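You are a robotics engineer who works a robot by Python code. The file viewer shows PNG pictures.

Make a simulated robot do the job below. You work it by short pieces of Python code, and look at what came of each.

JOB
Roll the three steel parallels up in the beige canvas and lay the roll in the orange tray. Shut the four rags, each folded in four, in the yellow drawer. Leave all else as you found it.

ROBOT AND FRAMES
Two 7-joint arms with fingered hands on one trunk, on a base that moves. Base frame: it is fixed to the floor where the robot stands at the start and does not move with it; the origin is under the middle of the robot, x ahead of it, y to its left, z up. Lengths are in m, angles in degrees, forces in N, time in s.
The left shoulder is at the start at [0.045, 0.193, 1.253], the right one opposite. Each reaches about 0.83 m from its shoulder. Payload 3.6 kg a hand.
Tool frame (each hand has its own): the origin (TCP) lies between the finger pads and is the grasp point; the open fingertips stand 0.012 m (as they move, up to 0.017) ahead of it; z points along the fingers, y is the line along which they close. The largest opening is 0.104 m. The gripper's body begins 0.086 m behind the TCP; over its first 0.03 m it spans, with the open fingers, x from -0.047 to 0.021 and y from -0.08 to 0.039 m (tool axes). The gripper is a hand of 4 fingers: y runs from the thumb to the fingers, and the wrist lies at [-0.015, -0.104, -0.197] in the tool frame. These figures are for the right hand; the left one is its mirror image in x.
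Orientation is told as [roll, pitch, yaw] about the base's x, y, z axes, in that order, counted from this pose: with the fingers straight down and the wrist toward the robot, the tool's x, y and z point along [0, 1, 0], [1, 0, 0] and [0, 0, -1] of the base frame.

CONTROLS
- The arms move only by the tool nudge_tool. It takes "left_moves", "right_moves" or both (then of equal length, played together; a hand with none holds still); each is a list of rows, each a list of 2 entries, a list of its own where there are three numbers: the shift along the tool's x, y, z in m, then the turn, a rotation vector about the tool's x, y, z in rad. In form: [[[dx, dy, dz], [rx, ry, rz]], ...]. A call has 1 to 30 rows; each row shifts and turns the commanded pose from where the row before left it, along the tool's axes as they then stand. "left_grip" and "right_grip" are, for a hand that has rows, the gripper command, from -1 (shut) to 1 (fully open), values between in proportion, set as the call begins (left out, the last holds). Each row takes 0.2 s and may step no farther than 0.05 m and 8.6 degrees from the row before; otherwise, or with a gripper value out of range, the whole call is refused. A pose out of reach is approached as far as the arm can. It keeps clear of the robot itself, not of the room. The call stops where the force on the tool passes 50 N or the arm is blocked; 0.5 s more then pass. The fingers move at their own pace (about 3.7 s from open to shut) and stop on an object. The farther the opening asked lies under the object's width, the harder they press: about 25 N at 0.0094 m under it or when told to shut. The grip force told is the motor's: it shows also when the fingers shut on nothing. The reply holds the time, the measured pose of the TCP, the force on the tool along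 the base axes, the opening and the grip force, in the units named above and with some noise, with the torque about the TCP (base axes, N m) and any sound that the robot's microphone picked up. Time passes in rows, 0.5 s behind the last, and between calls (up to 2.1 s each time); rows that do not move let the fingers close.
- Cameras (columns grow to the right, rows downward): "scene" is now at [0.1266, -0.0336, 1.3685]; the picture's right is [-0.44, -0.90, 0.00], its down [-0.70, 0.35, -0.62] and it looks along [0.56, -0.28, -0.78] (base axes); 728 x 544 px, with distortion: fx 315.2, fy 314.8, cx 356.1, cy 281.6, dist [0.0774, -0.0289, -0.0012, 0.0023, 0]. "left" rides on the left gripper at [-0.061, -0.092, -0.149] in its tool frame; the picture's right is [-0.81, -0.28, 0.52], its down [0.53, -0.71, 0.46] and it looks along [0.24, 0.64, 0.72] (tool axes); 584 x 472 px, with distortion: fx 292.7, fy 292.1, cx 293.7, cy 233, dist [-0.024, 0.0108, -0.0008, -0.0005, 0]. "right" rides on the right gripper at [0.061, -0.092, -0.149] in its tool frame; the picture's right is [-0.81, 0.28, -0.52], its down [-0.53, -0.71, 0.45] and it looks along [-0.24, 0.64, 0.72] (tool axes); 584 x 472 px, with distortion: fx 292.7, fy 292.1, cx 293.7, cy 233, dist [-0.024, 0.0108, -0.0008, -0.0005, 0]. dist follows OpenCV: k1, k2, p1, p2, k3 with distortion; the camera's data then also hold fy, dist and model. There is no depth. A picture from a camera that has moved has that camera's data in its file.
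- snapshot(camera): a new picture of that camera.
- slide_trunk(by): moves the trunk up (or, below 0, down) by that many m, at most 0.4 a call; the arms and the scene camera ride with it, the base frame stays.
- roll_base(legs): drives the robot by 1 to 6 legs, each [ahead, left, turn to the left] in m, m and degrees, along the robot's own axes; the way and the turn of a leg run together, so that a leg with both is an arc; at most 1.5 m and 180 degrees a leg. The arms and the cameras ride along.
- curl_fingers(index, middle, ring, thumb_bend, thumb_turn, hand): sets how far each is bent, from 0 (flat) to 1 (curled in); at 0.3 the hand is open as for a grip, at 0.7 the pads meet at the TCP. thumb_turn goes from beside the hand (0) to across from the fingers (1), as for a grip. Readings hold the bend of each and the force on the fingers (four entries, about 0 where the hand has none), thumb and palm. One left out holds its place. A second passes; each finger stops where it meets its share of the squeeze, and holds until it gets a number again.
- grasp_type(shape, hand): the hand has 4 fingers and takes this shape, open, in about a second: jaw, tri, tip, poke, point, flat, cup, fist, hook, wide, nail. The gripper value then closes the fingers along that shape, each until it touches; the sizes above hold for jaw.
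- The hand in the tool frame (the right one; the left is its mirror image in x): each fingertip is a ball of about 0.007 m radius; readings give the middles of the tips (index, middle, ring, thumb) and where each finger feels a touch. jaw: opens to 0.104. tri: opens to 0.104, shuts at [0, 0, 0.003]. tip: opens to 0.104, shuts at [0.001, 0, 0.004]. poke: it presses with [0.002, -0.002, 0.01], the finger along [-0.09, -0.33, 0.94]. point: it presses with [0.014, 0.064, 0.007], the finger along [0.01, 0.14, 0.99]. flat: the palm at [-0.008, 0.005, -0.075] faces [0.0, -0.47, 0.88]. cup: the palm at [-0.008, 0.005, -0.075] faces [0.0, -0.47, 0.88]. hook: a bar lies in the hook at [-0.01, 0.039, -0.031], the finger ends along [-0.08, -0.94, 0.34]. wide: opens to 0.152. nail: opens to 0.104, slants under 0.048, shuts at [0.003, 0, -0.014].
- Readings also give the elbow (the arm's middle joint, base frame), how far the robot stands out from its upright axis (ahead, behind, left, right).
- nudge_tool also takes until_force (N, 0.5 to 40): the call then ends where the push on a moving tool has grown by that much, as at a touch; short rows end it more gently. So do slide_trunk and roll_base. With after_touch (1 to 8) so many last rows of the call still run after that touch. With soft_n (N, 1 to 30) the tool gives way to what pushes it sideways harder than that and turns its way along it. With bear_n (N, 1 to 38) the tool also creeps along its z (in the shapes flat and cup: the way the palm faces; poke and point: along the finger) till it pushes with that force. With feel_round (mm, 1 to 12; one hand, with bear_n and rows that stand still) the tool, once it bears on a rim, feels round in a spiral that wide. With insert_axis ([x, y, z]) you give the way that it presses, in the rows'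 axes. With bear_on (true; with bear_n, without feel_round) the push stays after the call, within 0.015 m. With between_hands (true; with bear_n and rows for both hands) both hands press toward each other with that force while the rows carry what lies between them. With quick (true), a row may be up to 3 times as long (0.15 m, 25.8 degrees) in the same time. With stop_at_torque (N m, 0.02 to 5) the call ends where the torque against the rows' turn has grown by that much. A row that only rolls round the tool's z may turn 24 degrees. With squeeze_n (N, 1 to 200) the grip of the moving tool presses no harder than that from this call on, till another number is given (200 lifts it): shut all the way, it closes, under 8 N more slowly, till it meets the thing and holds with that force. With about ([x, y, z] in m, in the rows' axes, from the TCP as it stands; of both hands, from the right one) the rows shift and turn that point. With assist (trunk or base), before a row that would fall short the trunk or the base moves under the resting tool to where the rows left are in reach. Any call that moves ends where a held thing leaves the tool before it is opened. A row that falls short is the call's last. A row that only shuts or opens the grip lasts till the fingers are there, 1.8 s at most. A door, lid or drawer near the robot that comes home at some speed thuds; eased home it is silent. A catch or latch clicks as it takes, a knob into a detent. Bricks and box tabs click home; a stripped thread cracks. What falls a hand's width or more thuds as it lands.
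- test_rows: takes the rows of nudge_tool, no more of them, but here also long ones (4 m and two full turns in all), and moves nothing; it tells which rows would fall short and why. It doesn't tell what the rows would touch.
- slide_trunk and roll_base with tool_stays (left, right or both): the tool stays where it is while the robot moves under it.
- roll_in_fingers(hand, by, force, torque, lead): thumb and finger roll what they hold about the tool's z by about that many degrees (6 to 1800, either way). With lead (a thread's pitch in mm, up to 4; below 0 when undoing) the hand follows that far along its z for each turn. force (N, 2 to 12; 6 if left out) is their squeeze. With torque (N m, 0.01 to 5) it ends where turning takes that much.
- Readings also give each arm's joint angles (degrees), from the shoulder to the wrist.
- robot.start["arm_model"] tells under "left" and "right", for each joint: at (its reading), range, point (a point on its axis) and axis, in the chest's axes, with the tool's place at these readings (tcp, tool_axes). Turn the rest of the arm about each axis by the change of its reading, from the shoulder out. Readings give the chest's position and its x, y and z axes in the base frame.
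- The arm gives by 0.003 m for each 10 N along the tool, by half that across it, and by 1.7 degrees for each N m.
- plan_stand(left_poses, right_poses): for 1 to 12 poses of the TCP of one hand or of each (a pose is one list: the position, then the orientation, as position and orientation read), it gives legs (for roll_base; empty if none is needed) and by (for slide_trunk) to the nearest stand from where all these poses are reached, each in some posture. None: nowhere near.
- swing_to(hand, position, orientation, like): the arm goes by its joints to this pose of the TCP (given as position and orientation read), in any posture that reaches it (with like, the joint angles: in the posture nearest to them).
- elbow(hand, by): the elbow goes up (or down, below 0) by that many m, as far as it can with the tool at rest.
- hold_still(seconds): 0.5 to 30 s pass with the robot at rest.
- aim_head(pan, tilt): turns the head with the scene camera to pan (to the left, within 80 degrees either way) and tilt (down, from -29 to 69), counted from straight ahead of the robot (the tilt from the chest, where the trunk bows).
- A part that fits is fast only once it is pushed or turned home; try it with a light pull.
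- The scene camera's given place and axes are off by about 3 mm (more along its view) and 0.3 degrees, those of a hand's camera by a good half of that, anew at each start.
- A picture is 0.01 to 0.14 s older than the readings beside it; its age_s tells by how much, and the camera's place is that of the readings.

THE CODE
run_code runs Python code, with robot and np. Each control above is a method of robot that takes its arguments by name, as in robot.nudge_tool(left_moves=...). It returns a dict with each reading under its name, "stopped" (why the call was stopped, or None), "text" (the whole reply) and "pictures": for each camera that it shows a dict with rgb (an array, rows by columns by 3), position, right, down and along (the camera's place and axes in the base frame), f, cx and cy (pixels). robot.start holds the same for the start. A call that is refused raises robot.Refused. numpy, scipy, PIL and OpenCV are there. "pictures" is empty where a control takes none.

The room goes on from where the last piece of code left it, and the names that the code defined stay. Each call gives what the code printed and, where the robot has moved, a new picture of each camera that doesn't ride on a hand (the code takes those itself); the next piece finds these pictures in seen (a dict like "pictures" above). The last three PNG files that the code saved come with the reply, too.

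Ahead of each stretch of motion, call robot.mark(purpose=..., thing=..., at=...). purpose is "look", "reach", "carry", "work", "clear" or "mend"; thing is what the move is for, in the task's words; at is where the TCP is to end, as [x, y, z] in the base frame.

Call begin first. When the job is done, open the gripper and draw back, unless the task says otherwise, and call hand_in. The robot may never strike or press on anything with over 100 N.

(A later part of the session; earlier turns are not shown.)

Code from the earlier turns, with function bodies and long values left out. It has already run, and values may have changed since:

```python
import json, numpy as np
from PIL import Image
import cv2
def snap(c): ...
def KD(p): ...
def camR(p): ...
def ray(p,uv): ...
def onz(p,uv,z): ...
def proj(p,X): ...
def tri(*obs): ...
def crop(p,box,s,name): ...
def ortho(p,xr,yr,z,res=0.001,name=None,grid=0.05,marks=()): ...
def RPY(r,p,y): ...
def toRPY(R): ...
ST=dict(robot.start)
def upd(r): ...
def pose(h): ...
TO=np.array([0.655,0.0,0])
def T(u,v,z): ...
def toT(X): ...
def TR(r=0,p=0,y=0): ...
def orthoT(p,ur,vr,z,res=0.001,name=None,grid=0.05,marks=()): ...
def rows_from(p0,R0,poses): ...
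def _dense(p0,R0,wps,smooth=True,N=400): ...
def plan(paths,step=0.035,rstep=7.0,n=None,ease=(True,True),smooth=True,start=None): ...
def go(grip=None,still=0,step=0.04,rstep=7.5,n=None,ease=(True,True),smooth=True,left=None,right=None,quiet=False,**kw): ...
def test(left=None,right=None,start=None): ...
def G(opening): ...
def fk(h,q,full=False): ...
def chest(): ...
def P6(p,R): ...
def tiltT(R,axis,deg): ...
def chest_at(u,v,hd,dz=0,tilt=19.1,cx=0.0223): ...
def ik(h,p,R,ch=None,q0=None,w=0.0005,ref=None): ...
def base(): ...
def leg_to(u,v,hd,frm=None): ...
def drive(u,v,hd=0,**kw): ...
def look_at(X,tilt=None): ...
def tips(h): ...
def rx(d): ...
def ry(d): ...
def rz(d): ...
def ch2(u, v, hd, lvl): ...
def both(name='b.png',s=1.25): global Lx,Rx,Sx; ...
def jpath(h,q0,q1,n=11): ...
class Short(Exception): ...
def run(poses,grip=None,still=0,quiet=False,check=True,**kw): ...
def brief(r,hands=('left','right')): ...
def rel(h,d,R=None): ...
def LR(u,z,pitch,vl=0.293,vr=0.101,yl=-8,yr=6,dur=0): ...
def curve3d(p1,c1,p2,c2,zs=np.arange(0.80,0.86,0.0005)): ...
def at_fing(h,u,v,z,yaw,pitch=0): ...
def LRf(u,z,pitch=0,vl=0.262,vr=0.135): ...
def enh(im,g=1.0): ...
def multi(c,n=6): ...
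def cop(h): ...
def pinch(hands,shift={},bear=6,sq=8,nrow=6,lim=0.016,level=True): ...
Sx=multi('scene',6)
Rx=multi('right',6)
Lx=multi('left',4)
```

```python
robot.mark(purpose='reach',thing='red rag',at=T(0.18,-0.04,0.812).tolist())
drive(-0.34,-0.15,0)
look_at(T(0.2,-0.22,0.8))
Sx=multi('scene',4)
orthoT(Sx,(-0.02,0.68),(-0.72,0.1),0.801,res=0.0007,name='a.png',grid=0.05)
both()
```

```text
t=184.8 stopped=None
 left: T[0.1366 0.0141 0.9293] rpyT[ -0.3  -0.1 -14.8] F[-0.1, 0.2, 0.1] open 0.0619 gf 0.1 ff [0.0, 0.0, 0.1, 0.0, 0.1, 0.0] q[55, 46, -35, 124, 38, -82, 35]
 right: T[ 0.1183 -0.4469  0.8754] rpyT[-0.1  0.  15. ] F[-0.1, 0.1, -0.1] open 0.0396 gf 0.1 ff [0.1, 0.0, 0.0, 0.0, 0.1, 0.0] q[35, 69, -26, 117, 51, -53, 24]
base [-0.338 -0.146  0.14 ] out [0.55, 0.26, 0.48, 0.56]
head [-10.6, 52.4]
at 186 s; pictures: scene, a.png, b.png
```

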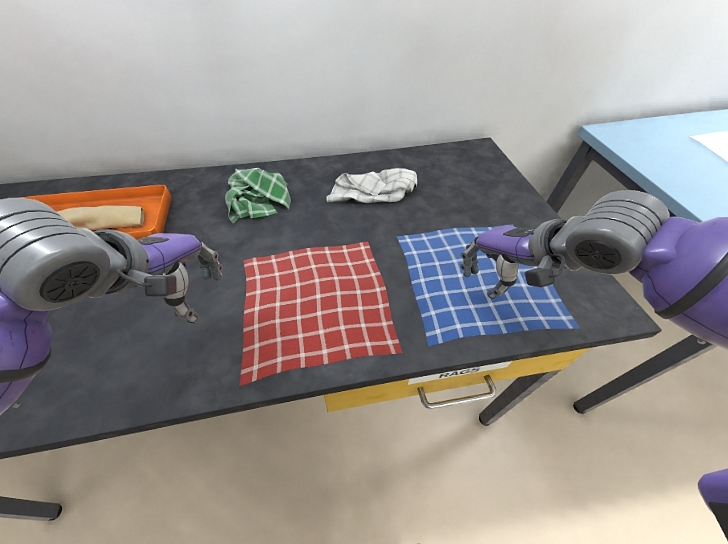

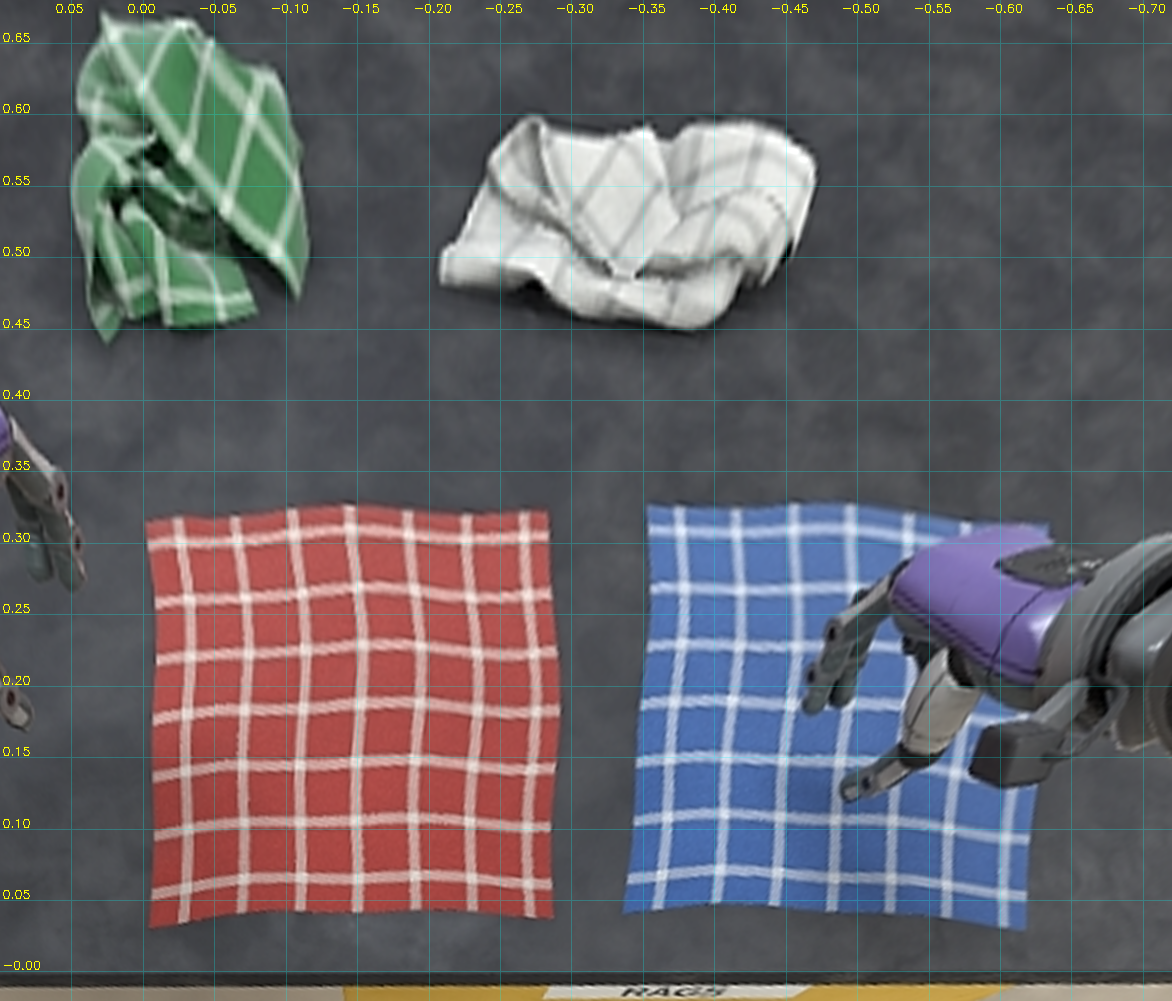

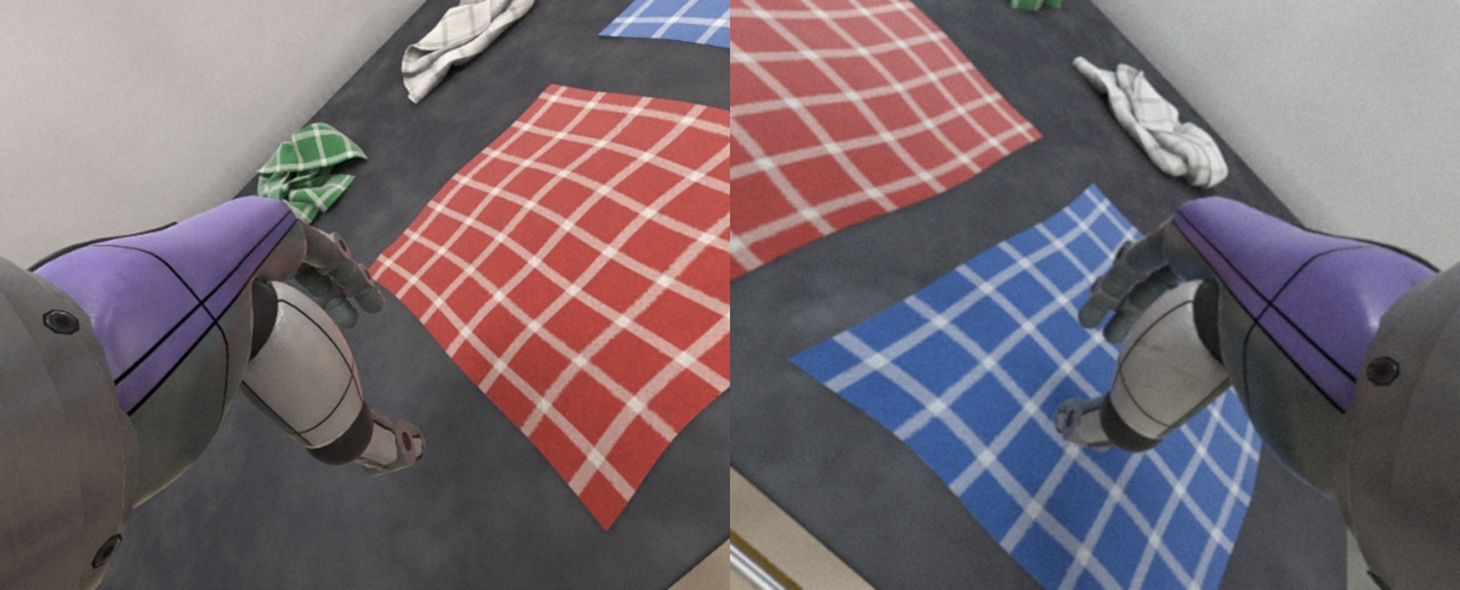

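```python
RL=TR(0,0,-4)@rx(0); RR=TR(0,0,4)@rx(-0.3)
pl=T(0.179,-0.036,0.8122); pr=T(0.182,-0.264,0.8122)
robot.mark(purpose='reach',thing='red rag',at=pl.tolist())
r=go(left=[(pl+[0,0,0.05],RL),(pl+[0,0,0.012],RL)],right=[(pr+T(-0.01,-0.03,0.05)-TO,RR),(pr+[0,0,0.012],RR)],grip=G(0.04),squeeze_n=11)
tq0={h:np.array(ST[h+'_wrist_torque']) for h in('left','right')}
Lx=snap('left');Rx=snap('right')
a=orthoT(Lx,(0.02,0.34),(-0.17,0.03),0.801,res=0.0004,grid=0.02,marks=toT(tips('left')))
b=orthoT(Rx,(0.02,0.34),(-0.32,-0.12),0.801,res=0.0004,grid=0.02,marks=toT(tips('right')))
Image.fromarray(np.hstack([a,b])).save('a.png')
```

```text
t=188.4 stopped=None
 left: T[ 0.1789 -0.0361  0.824 ] rpyT[ 0.   0.1 -4.3] F[0.0, 0.2, 0.0] open 0.0399 gf 0.0 ff [0.0, 0.0, 0.2, 0.0, 0.0, 0.0] q[53, 30, -45, 106, 17, -76, 44]
 right: T[ 0.1818 -0.2651  0.8245] rpyT[-0.  -0.5  4. ] F[0.0, 0.1, -0.1] open 0.0396 gf 0.1 ff [0.0, 0.0, 0.0, 0.0, 0.0, 0.1] q[51, 30, -43, 106, 16, -76, 42]
at 188 s; pictures: scene, a.png
```

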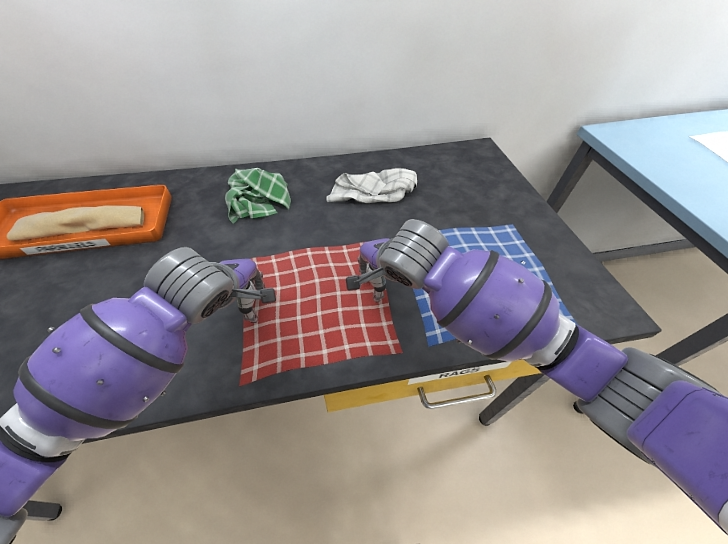

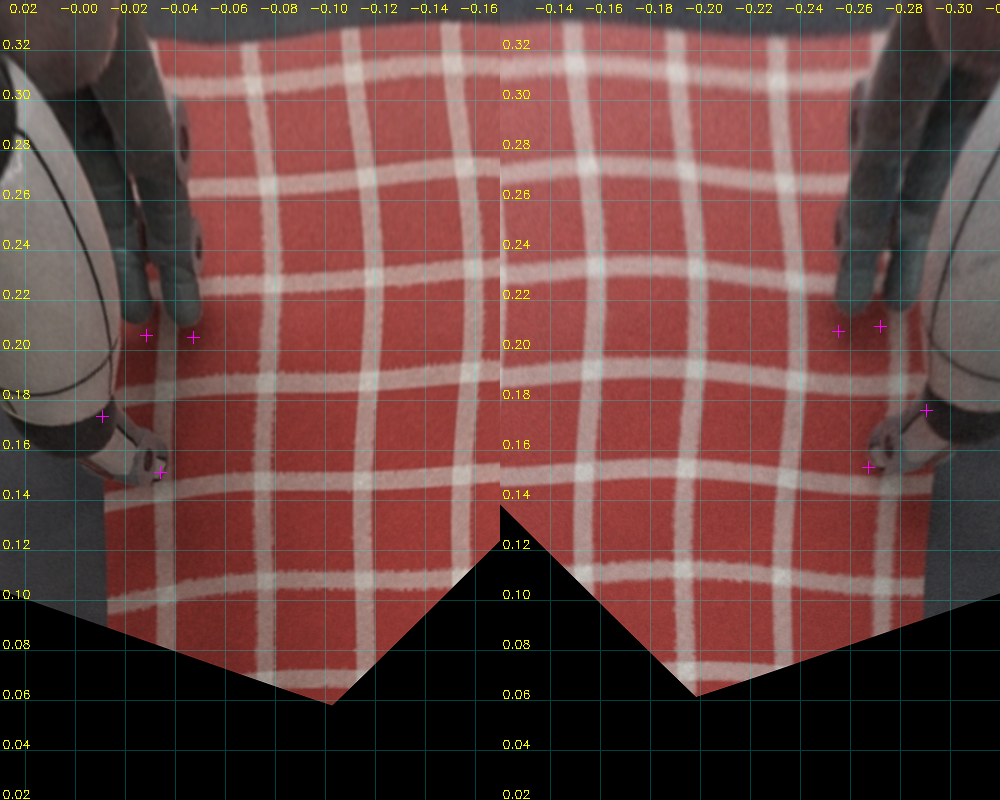

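```python
pl=T(0.184,-0.038,0.8120); pr=T(0.186,-0.267,0.8120)
r=go(left=[(pl,RL)],right=[(pr,RR)],n=3,quiet=True)
robot.mark(purpose='work',thing='red rag',at=pl.tolist())
r=pinch(('left','right'),bear=6,sq=12)
both()
```

```text
cop {'left': (0.0153, 0.0005, -6.3), 'right': (-0.0139, -0.0043, -6.3)} [array([ 0.1837, -0.0383,  0.8127]), array([ 0.1861, -0.2663,  0.8124])]
t=194.7 stopped=None
 left: T[ 0.1842 -0.0385  0.8121] rpyT[-0.1 -0.2 -3.8] F[0.0, -0.7, 5.4] open 0.0 gf 11.9 ff [0.0, 0.0, 0.0, 0.0, 0.1, 0.1] q[52, 29, -45, 103, 15, -74, 44]
 right: T[ 0.1865 -0.2647  0.8138] rpyT[ 0.3 -0.3  4.1] F[0.6, 2.8, 7.1] open 0.0 gf 12.0 ff [0.0, 0.0, 0.0, 0.0, 0.0, 0.1] q[51, 29, -43, 103, 16, -73, 42]
left [[-0.0085, -0.001, 0.0029], [0.0083, 0.0, 0.0031], [0.0002, -0.0045, 0.0021]]
right [[0.0086, 0.0043, 0.004], [-0.0104, 0.0024, 0.0043], [-0.0018, -0.0114, 0.004]]
at 195 s; pictures: scene, b.png
```

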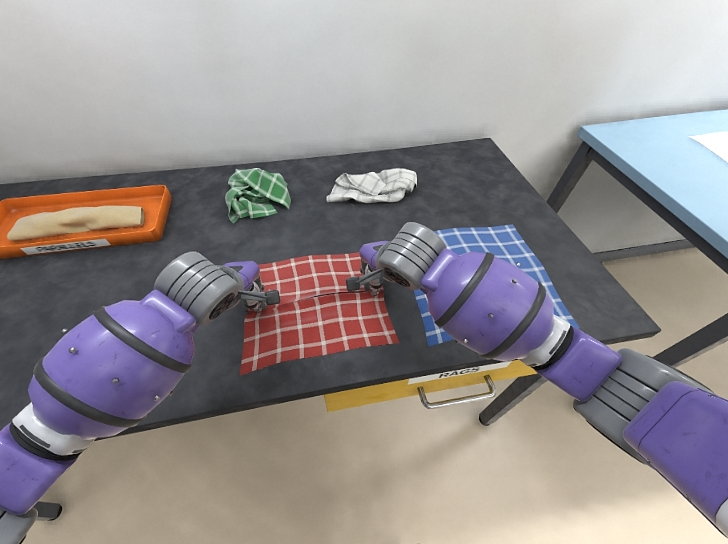

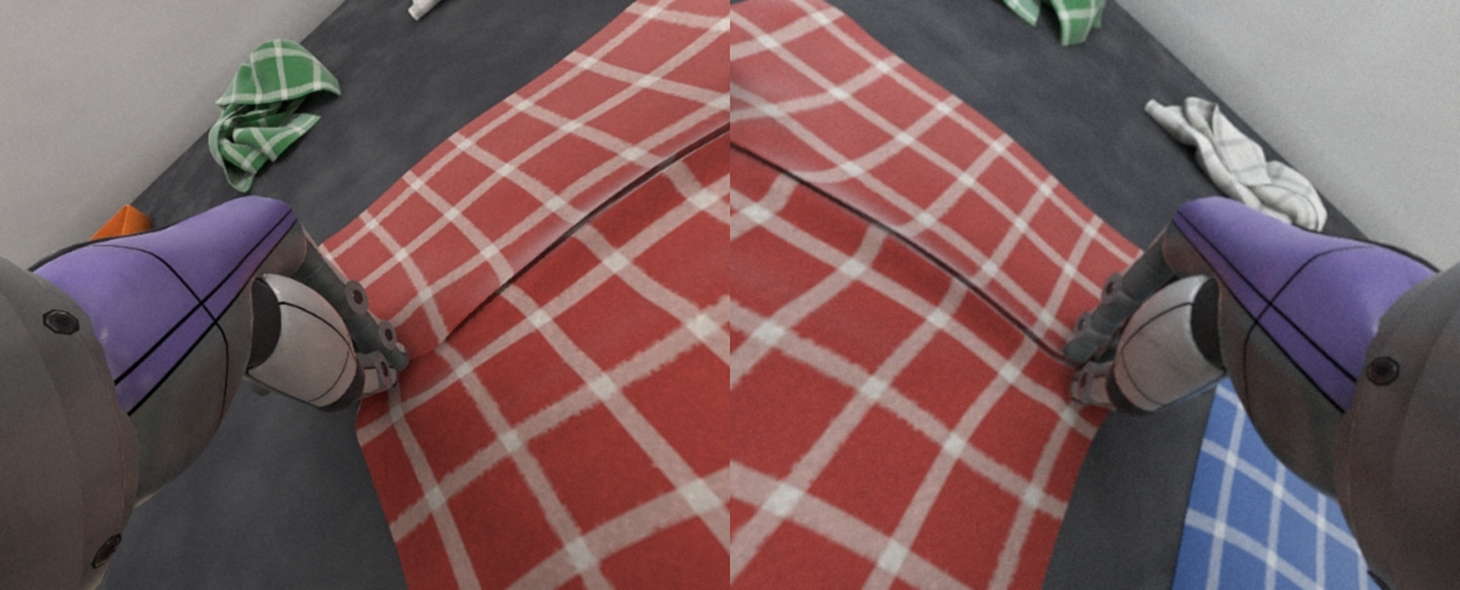

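```python
r=go(left=[rel('left',(0,-0.001,0.03))],right=[rel('right',(0,0.001,0.03))],n=3)
for h in('left','right'): print(h,np.array(ST[h+'_fingertips'])[[0,1,3]].tolist())
both()
```

```text
t=195.8 stopped=None
 left: T[ 0.1838 -0.0388  0.8388] rpyT[ 0.  -0.1 -3.8] F[-0.3, 0.2, -0.1] open 0.0 gf 9.6 ff [0.0, 0.1, 0.1, 0.0, 0.0, 0.1] q[54, 30, -44, 106, 17, -78, 44]
 right: T[ 0.1857 -0.2654  0.8405] rpyT[ 0.1 -0.1  4. ] F[0.1, 0.1, -0.3] open 0.0 gf 12.1 ff [0.1, 0.0, 0.1, 0.0, 0.1, 0.1] q[53, 30, -42, 106, 18, -78, 41]
left [[-0.0096, 0.0008, 0.0038], [0.0084, 0.0008, 0.0034], [0.0, -0.0053, 0.0029]]
right [[0.0086, 0.0043, 0.004], [-0.0104, 0.0024, 0.0043], [-0.0018, -0.0114, 0.004]]
at 196 s; pictures: scene, b.png
```

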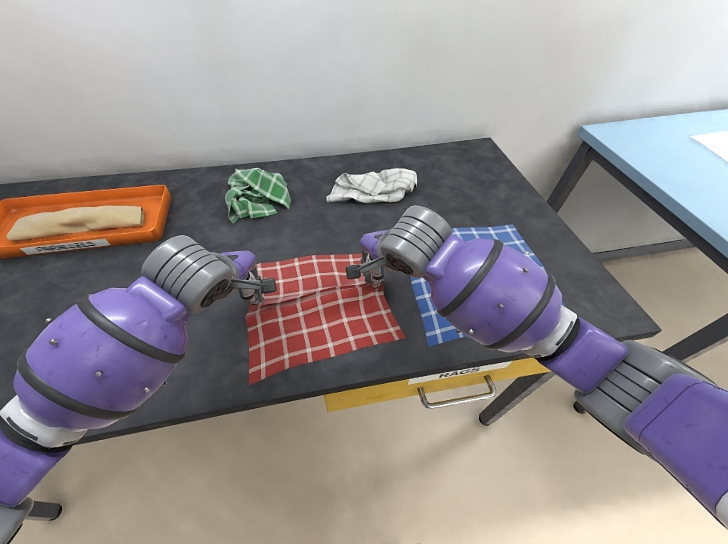

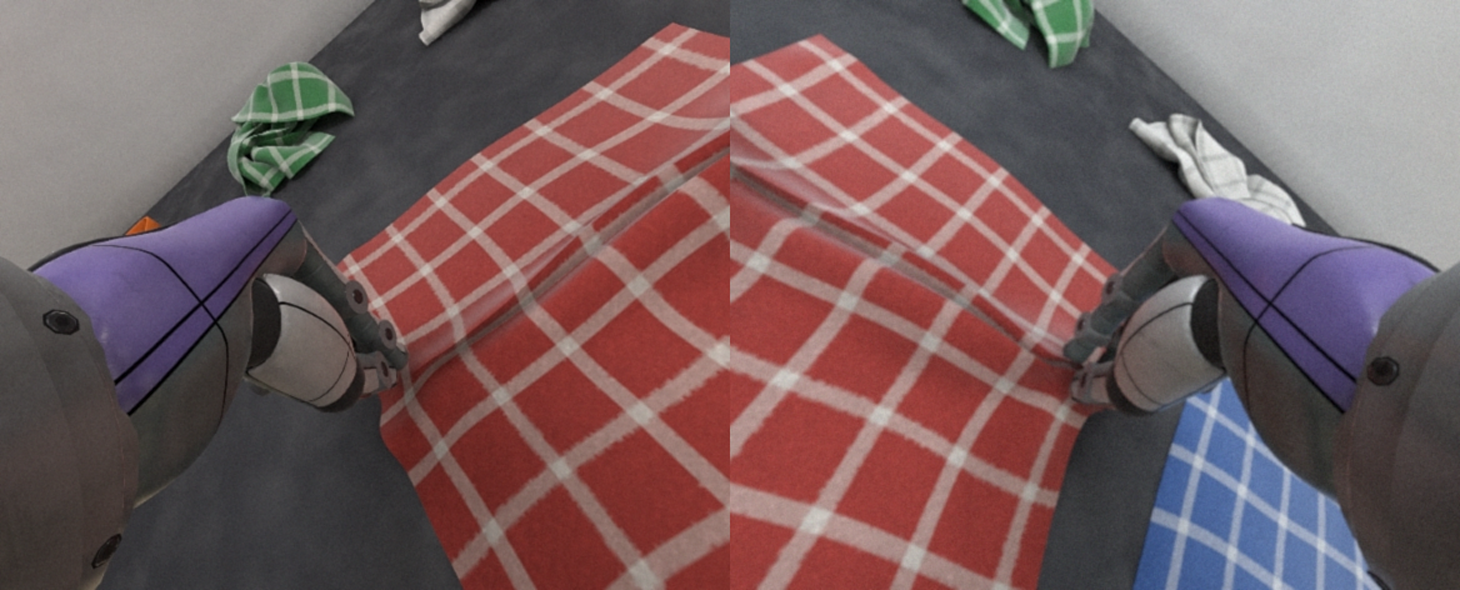

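```python
Image.fromarray(np.hstack([crop(Lx,(250,210,410,370),4,None),crop(Rx,(190,210,350,370),4,None)])).save('a.png')
crop(Sx,(225,235,425,395),6,'b.png')
orthoT(Lx,(0.02,0.34),(-0.3,0.03),0.801,res=0.0005,grid=0.02,marks=toT(tips('left')),name='c.png')
```

```text
at 196 s; pictures: a.png, b.png, c.png
```

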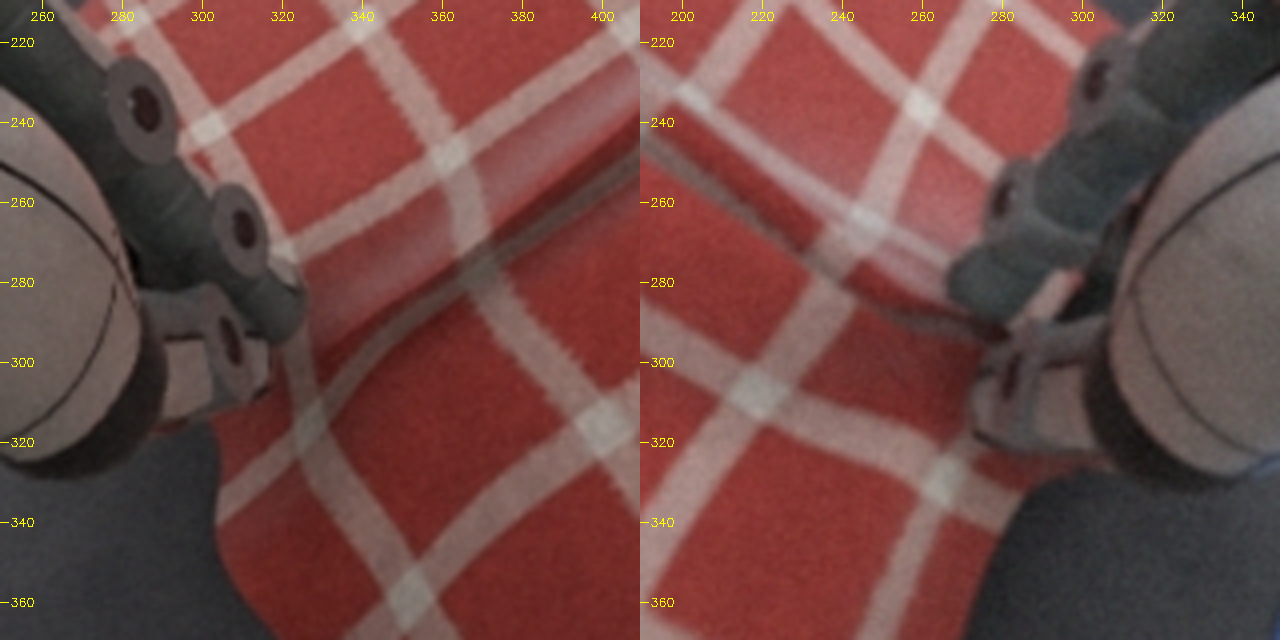

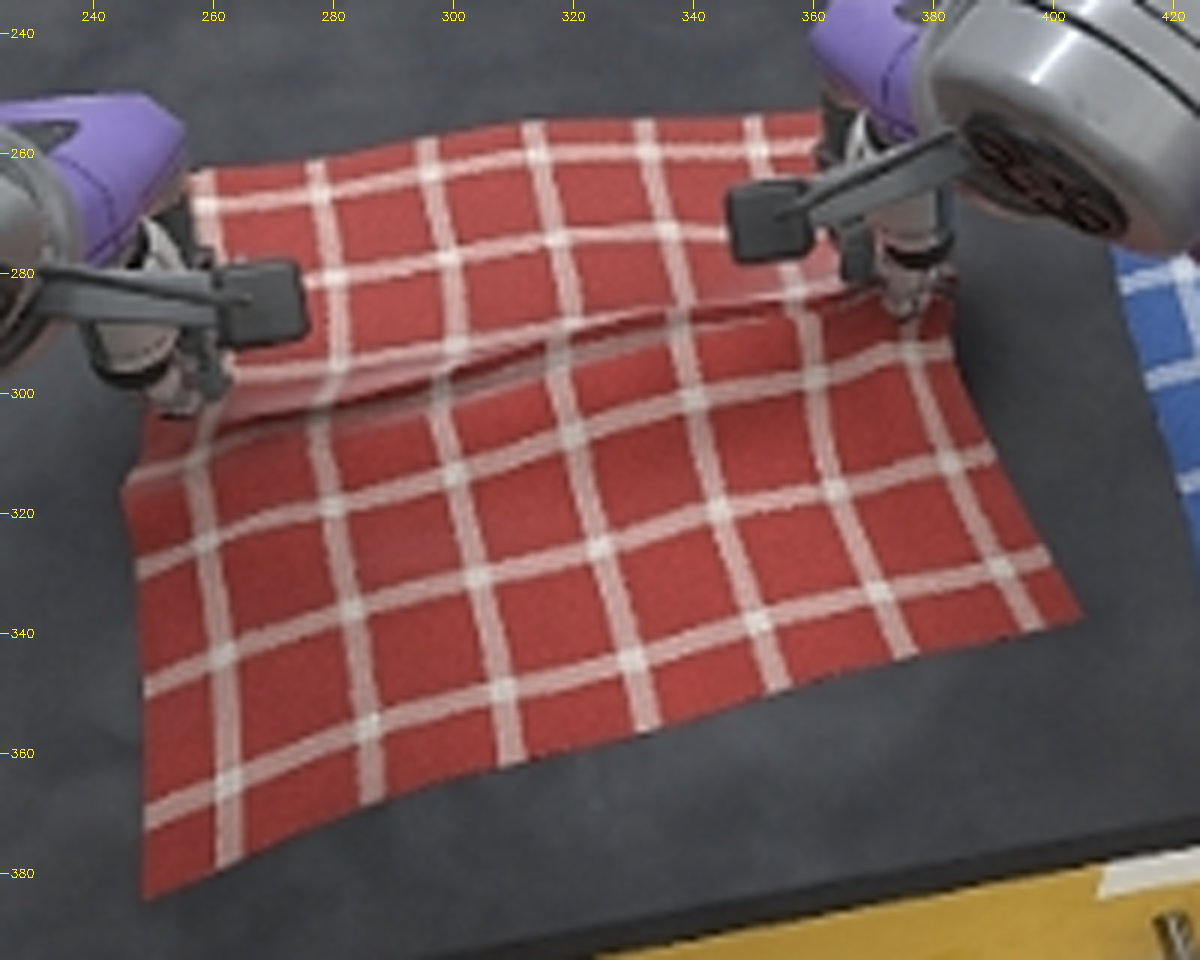

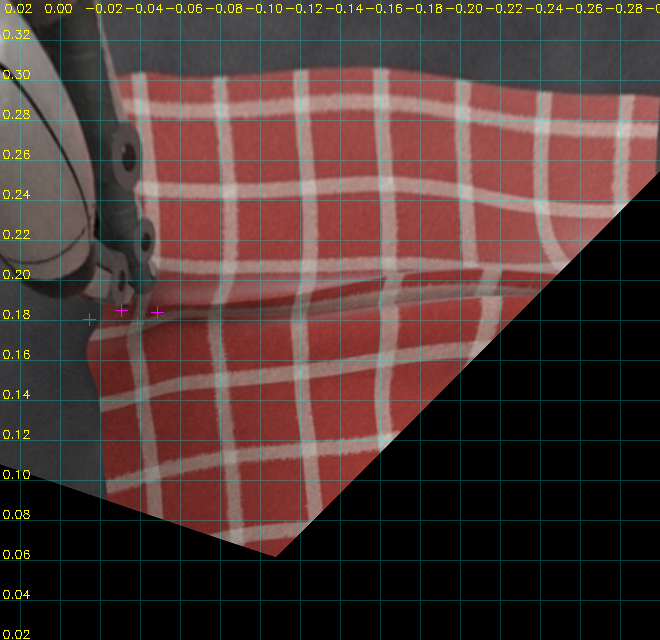

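```python
robot.mark(purpose='mend',thing='red rag',at=T(0.175,-0.043,0.812).tolist())
RL=TR(0,0,-6)@rx(-0.5)
r=go(left=[(T(0.175,-0.043,0.834),RL)],n=5,grip=G(0.048),quiet=True)
r=go(left=[(T(0.175,-0.043,0.8120),RL)],n=3,quiet=True)
r=pinch(('left',),bear=7,sq=15,lim=0.022)
both()
Image.fromarray(np.hstack([crop(Lx,(250,210,410,370),4,None),crop(Rx,(190,210,350,370),4,None)])).save('a.png')
```

```text
cop {'left': (0.0034, 0.0031, -8.1)} [array([ 0.1756, -0.0434,  0.8127])]
t=203.4 stopped=None
 left: T[ 0.1752 -0.0434  0.8126] rpyT[-0.1 -0.5 -6. ] F[-1.9, -0.8, 8.6] open 0.0 gf 15.2 ff [0.1, 0.0, 0.1, 0.1, 3.7, 0.0] q[51, 30, -45, 105, 15, -73, 43]
left [[-0.009, 0.0018, 0.0037], [0.0093, 0.002, 0.0039], [0.0009, -0.01, 0.0037]]
at 204 s; pictures: scene, b.png, a.png
```

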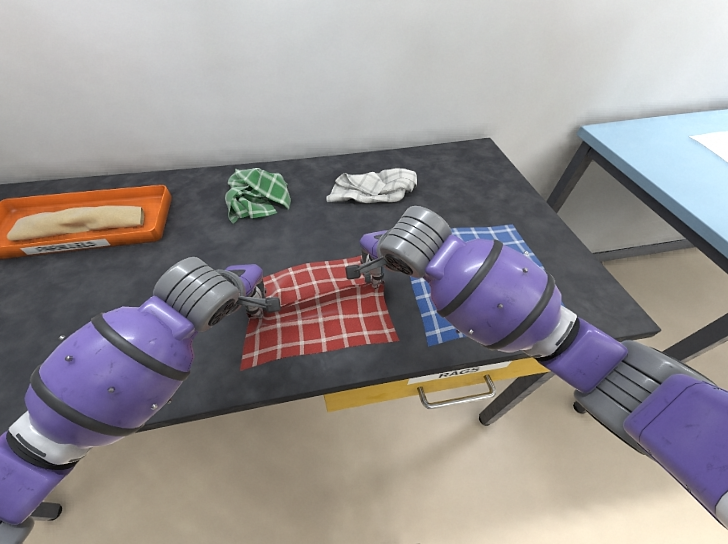

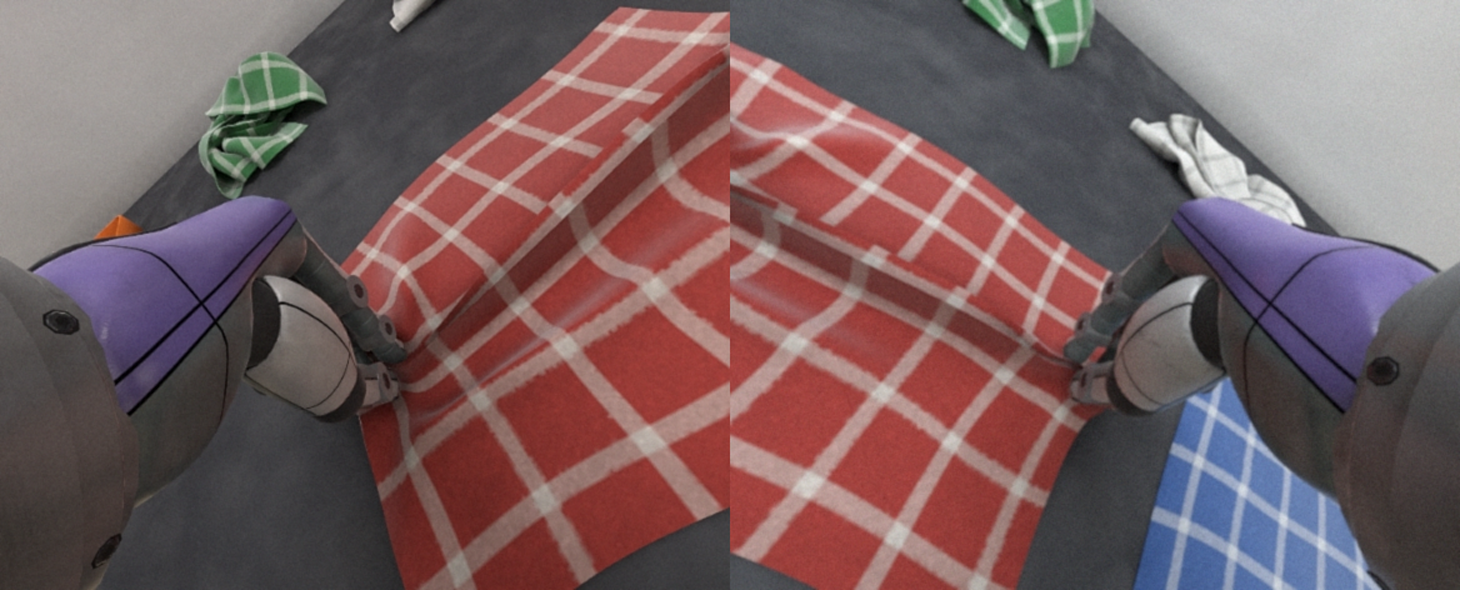

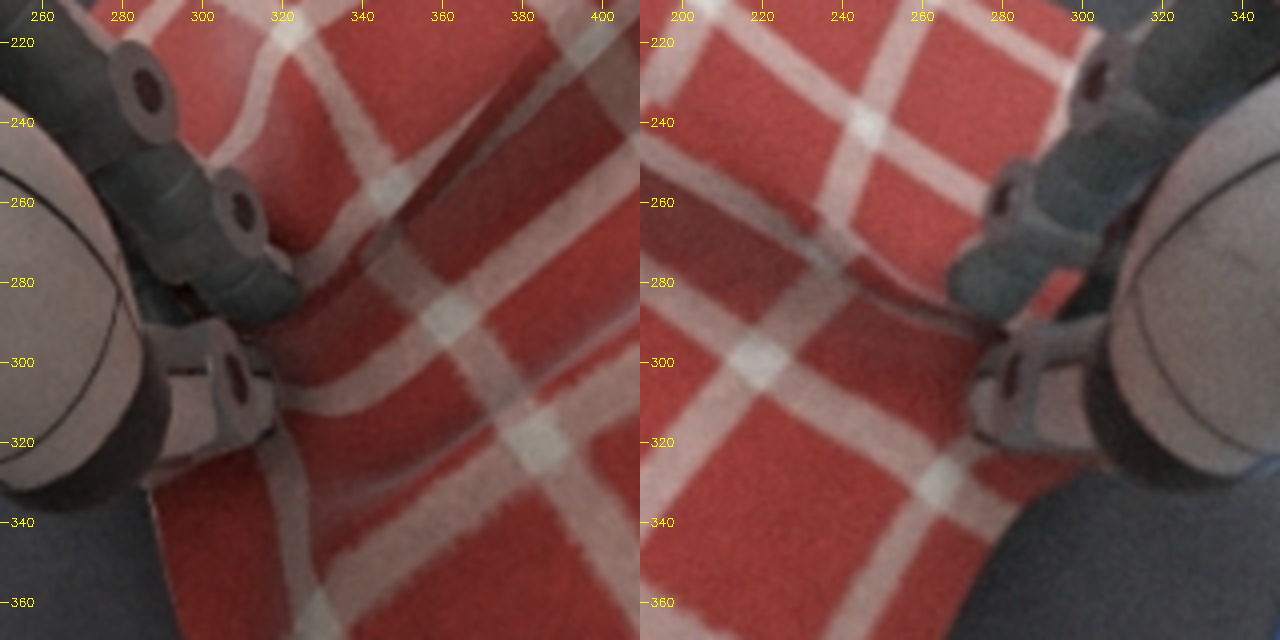

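```python
robot.mark(purpose='work',thing='red rag',at=T(0.185,-0.04,0.965).tolist())
RL=TR(0,0,-4); RR=TR(0,0,4)
r=go(left=[(T(0.18,-0.042,0.86),RL),(T(0.19,-0.041,0.965),RL)],right=[(T(0.186,-0.265,0.865),RR),(T(0.19,-0.265,0.965),RR)],step=0.025)
for h in('left','right'): print(h,np.array(ST[h+'_fingertips'])[[0,1,3]].tolist())
both()
```

```text
t=205.9 stopped=None
 left: T[ 0.1896 -0.0407  0.9614] rpyT[ 0.1  0.2 -4. ] F[-0.2, 0.1, -0.1] open 0.0 gf 15.3 ff [0.1, 0.0, 0.0, 0.0, 0.0, 0.1] q[66, 28, -39, 114, 27, -97, 42]
 right: T[ 0.1902 -0.2648  0.9652] rpyT[0.2 0.  4. ] F[0.2, 0.4, -0.3] open 0.0 gf 11.9 ff [0.0, 0.1, 0.1, 0.0, 0.1, 0.0] q[65, 28, -36, 114, 27, -97, 40]
left [[-0.0083, 0.0012, 0.0041], [0.0093, 0.002, 0.0039], [0.0017, -0.0109, 0.0025]]
right [[0.0086, 0.0043, 0.004], [-0.0104, 0.0024, 0.0043], [-0.0018, -0.0114, 0.004]]
at 206 s; pictures: scene, b.png
```

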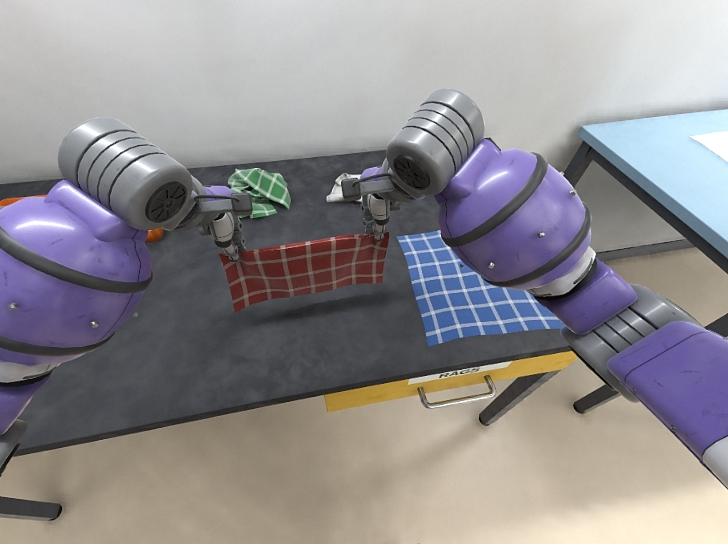

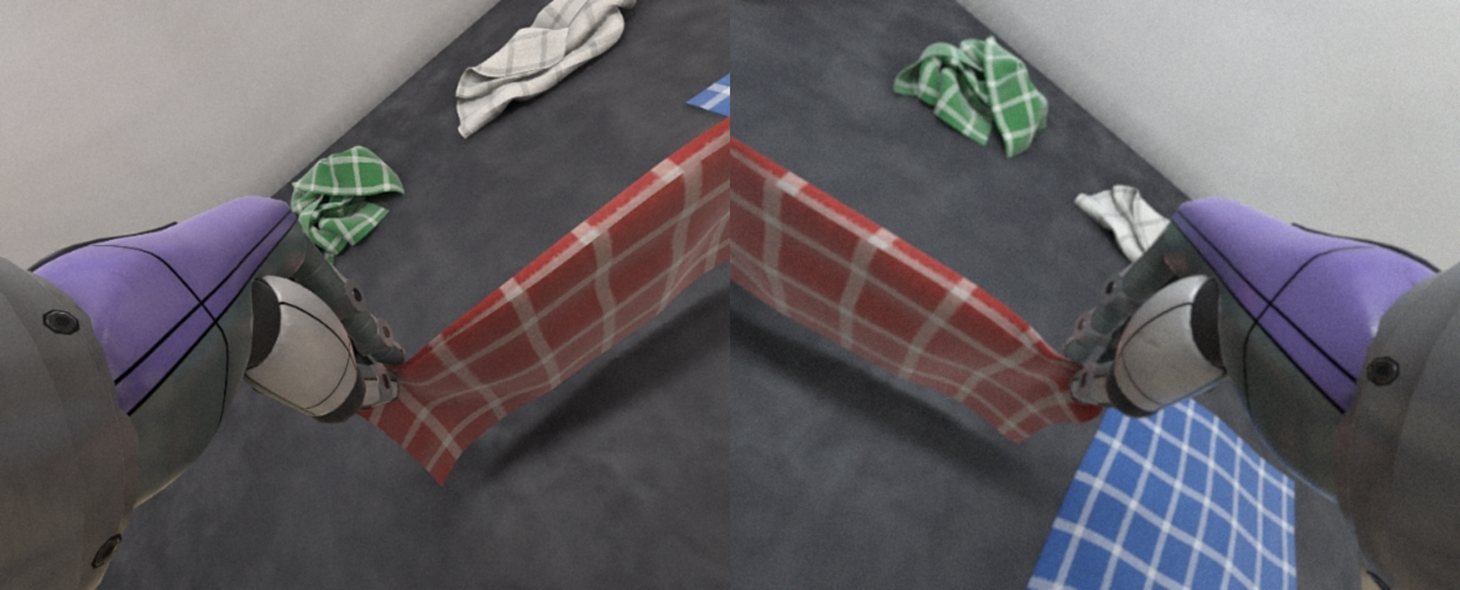

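```python
def two(u,z,pitch,vl,vr,yl=-4,yr=4): return (T(u,vl,z),TR(0,0,yl)@rx(pitch)),(T(u,vr,z),TR(0,0,yr)@rx(pitch))
def go2(w,**kw): return go(left=[a for a,b in w],right=[b for a,b in w],**kw)
k=dict(vl=-0.041,vr=-0.265)
robot.mark(purpose='work',thing='red rag',at=T(0.045,-0.041,0.822).tolist())
r=go2([two(0.168,0.932,-8,**k),two(0.10,0.866,-24,**k),two(0.045,0.823,-38,**k)],step=0.022,rstep=5)
both()
```

```text
t=208.9 stopped=None
 left: T[ 0.0451 -0.0405  0.8222] rpyT[ -0.  -38.2  -4.2] F[-0.1, -0.3, 0.2] open 0.0 gf 14.6 ff [0.0, 0.0, 0.1, 0.0, 0.0, 0.0] q[12, 40, -50, 125, -60, -54, 84]
 right: T[ 0.0449 -0.2652  0.8226] rpyT[  0.1 -37.8   4. ] F[0.4, 0.4, -0.1] open 0.0 gf 12.2 ff [0.1, 0.0, 0.1, 0.0, 0.1, 0.1] q[9, 40, -45, 126, -59, -51, 83]
at 209 s; pictures: scene, b.png
```

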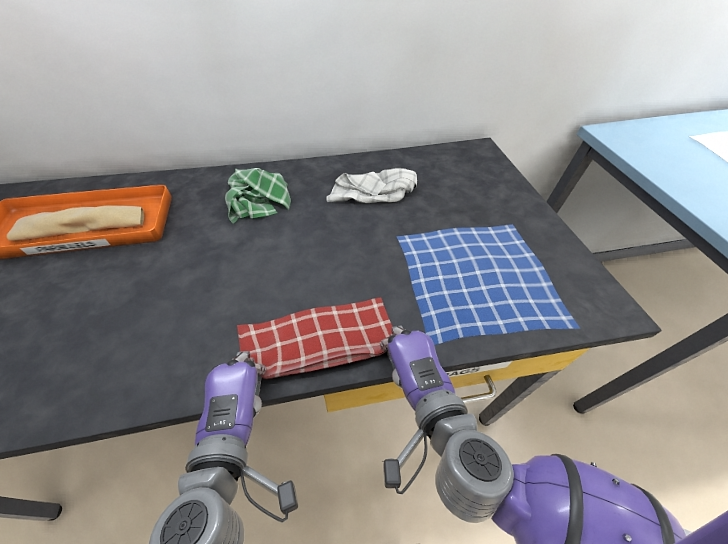

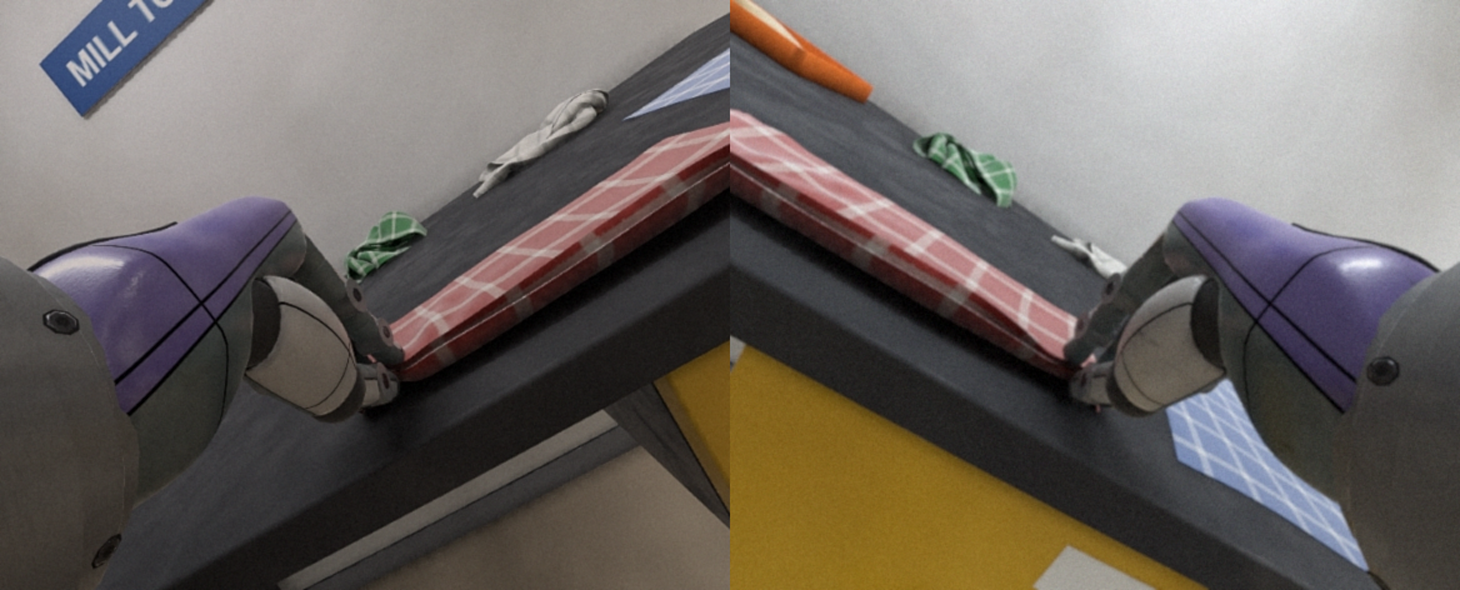

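```python
robot.mark(purpose='clear',thing='red rag',at=T(0.02,-0.03,0.90).tolist())
r=go2([two(0.043,0.829,-38,**k)],n=4,grip=G(0.03),quiet=True)
r=go2([two(0.012,0.842,-34,**k),two(0.02,0.89,-15,vl=-0.02,vr=-0.30,yl=-10,yr=10)],step=0.03,grip=G(0.048))
Sx=multi('scene',3)
orthoT(Sx,(-0.02,0.24),(-0.33,0.03),0.803,res=0.0004,name='a.png',grid=0.02)
both()
```

```text
Traceback (most recent call last):
  File "code88", line 4, in <module>
    r=go2([two(0.012,0.842,-34,**k),two(0.02,0.89,-15,vl=-0.02,vr=-0.30,yl=-10,yr=10)],step=0.03,grip=G(0.048))
  File "code87", line 3, in go2
    def go2(w,**kw): return go(left=[a for a,b in w],right=[b for a,b in w],**kw)
                            ~~^^^^^^^^^^^^^^^^^^^^^^^^^^^^^^^^^^^^^^^^^^^^^^^^^^^
  File "code5", line 54, in go
    return run(plan(paths,step,rstep,n,ease,smooth),grip,still,quiet,**kw)
  File "code38", line 12, in run
    raise Short('\n'.join(l for l in t.split('\n') if 'fingertips' not in l))
Short: left hand would fall short: row 4, 5 (row 4: joint 4 at its end (1 is at the shoulder); short by 0.014 m and 5.0 degrees; the last pose is in reach with the trunk moved by 0.05 m; with assist the robot looks for a place from which the rows are in reach)
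right hand would fall short: row 4, 5 (row 4: joint 4 at its end (1 is at the shoulder); short by 0.018 m and 5.0 degrees; the last pose is in reach with the trunk moved by 0.05 m; with assist the robot looks for a place from which the rows are in reach)
at 210 s; pictures: scene
```

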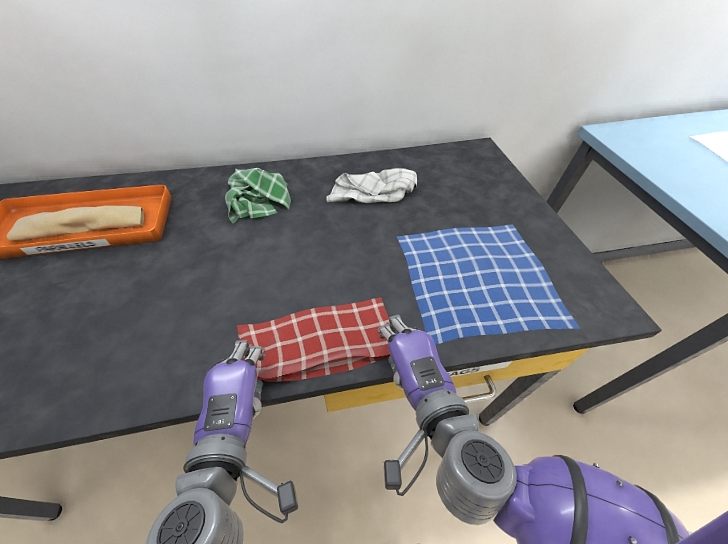

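```python
r=go2([two(0.020,0.838,-34,**k),two(0.04,0.872,-18,vl=-0.035,vr=-0.27),two(0.13,0.89,0,vl=-0.02,vr=-0.28)],step=0.03,grip=G(0.048))
Sx=multi('scene',3)
orthoT(Sx,(-0.02,0.24),(-0.33,0.03),0.803,res=0.0004,name='a.png',grid=0.02)
both()
```

```text
t=212.1 stopped=None
 left: T[ 0.1299 -0.0198  0.8903] rpyT[ 0.1  0.3 -4. ] F[0.0, 0.0, -0.3] open 0.0452 gf 0.0 ff [0.0, 0.0, 0.0, 0.1, 0.0, 0.1] q[49, 34, -37, 124, 20, -90, 43]
 right: T[ 0.1295 -0.2796  0.8904] rpyT[-0.3 -0.1  4. ] F[-0.1, 0.2, -0.1] open 0.0477 gf 0.1 ff [0.0, 0.0, 0.0, 0.1, 0.0, 0.0] q[48, 34, -36, 124, 20, -90, 42]
at 212 s; pictures: scene, a.png, b.png
```

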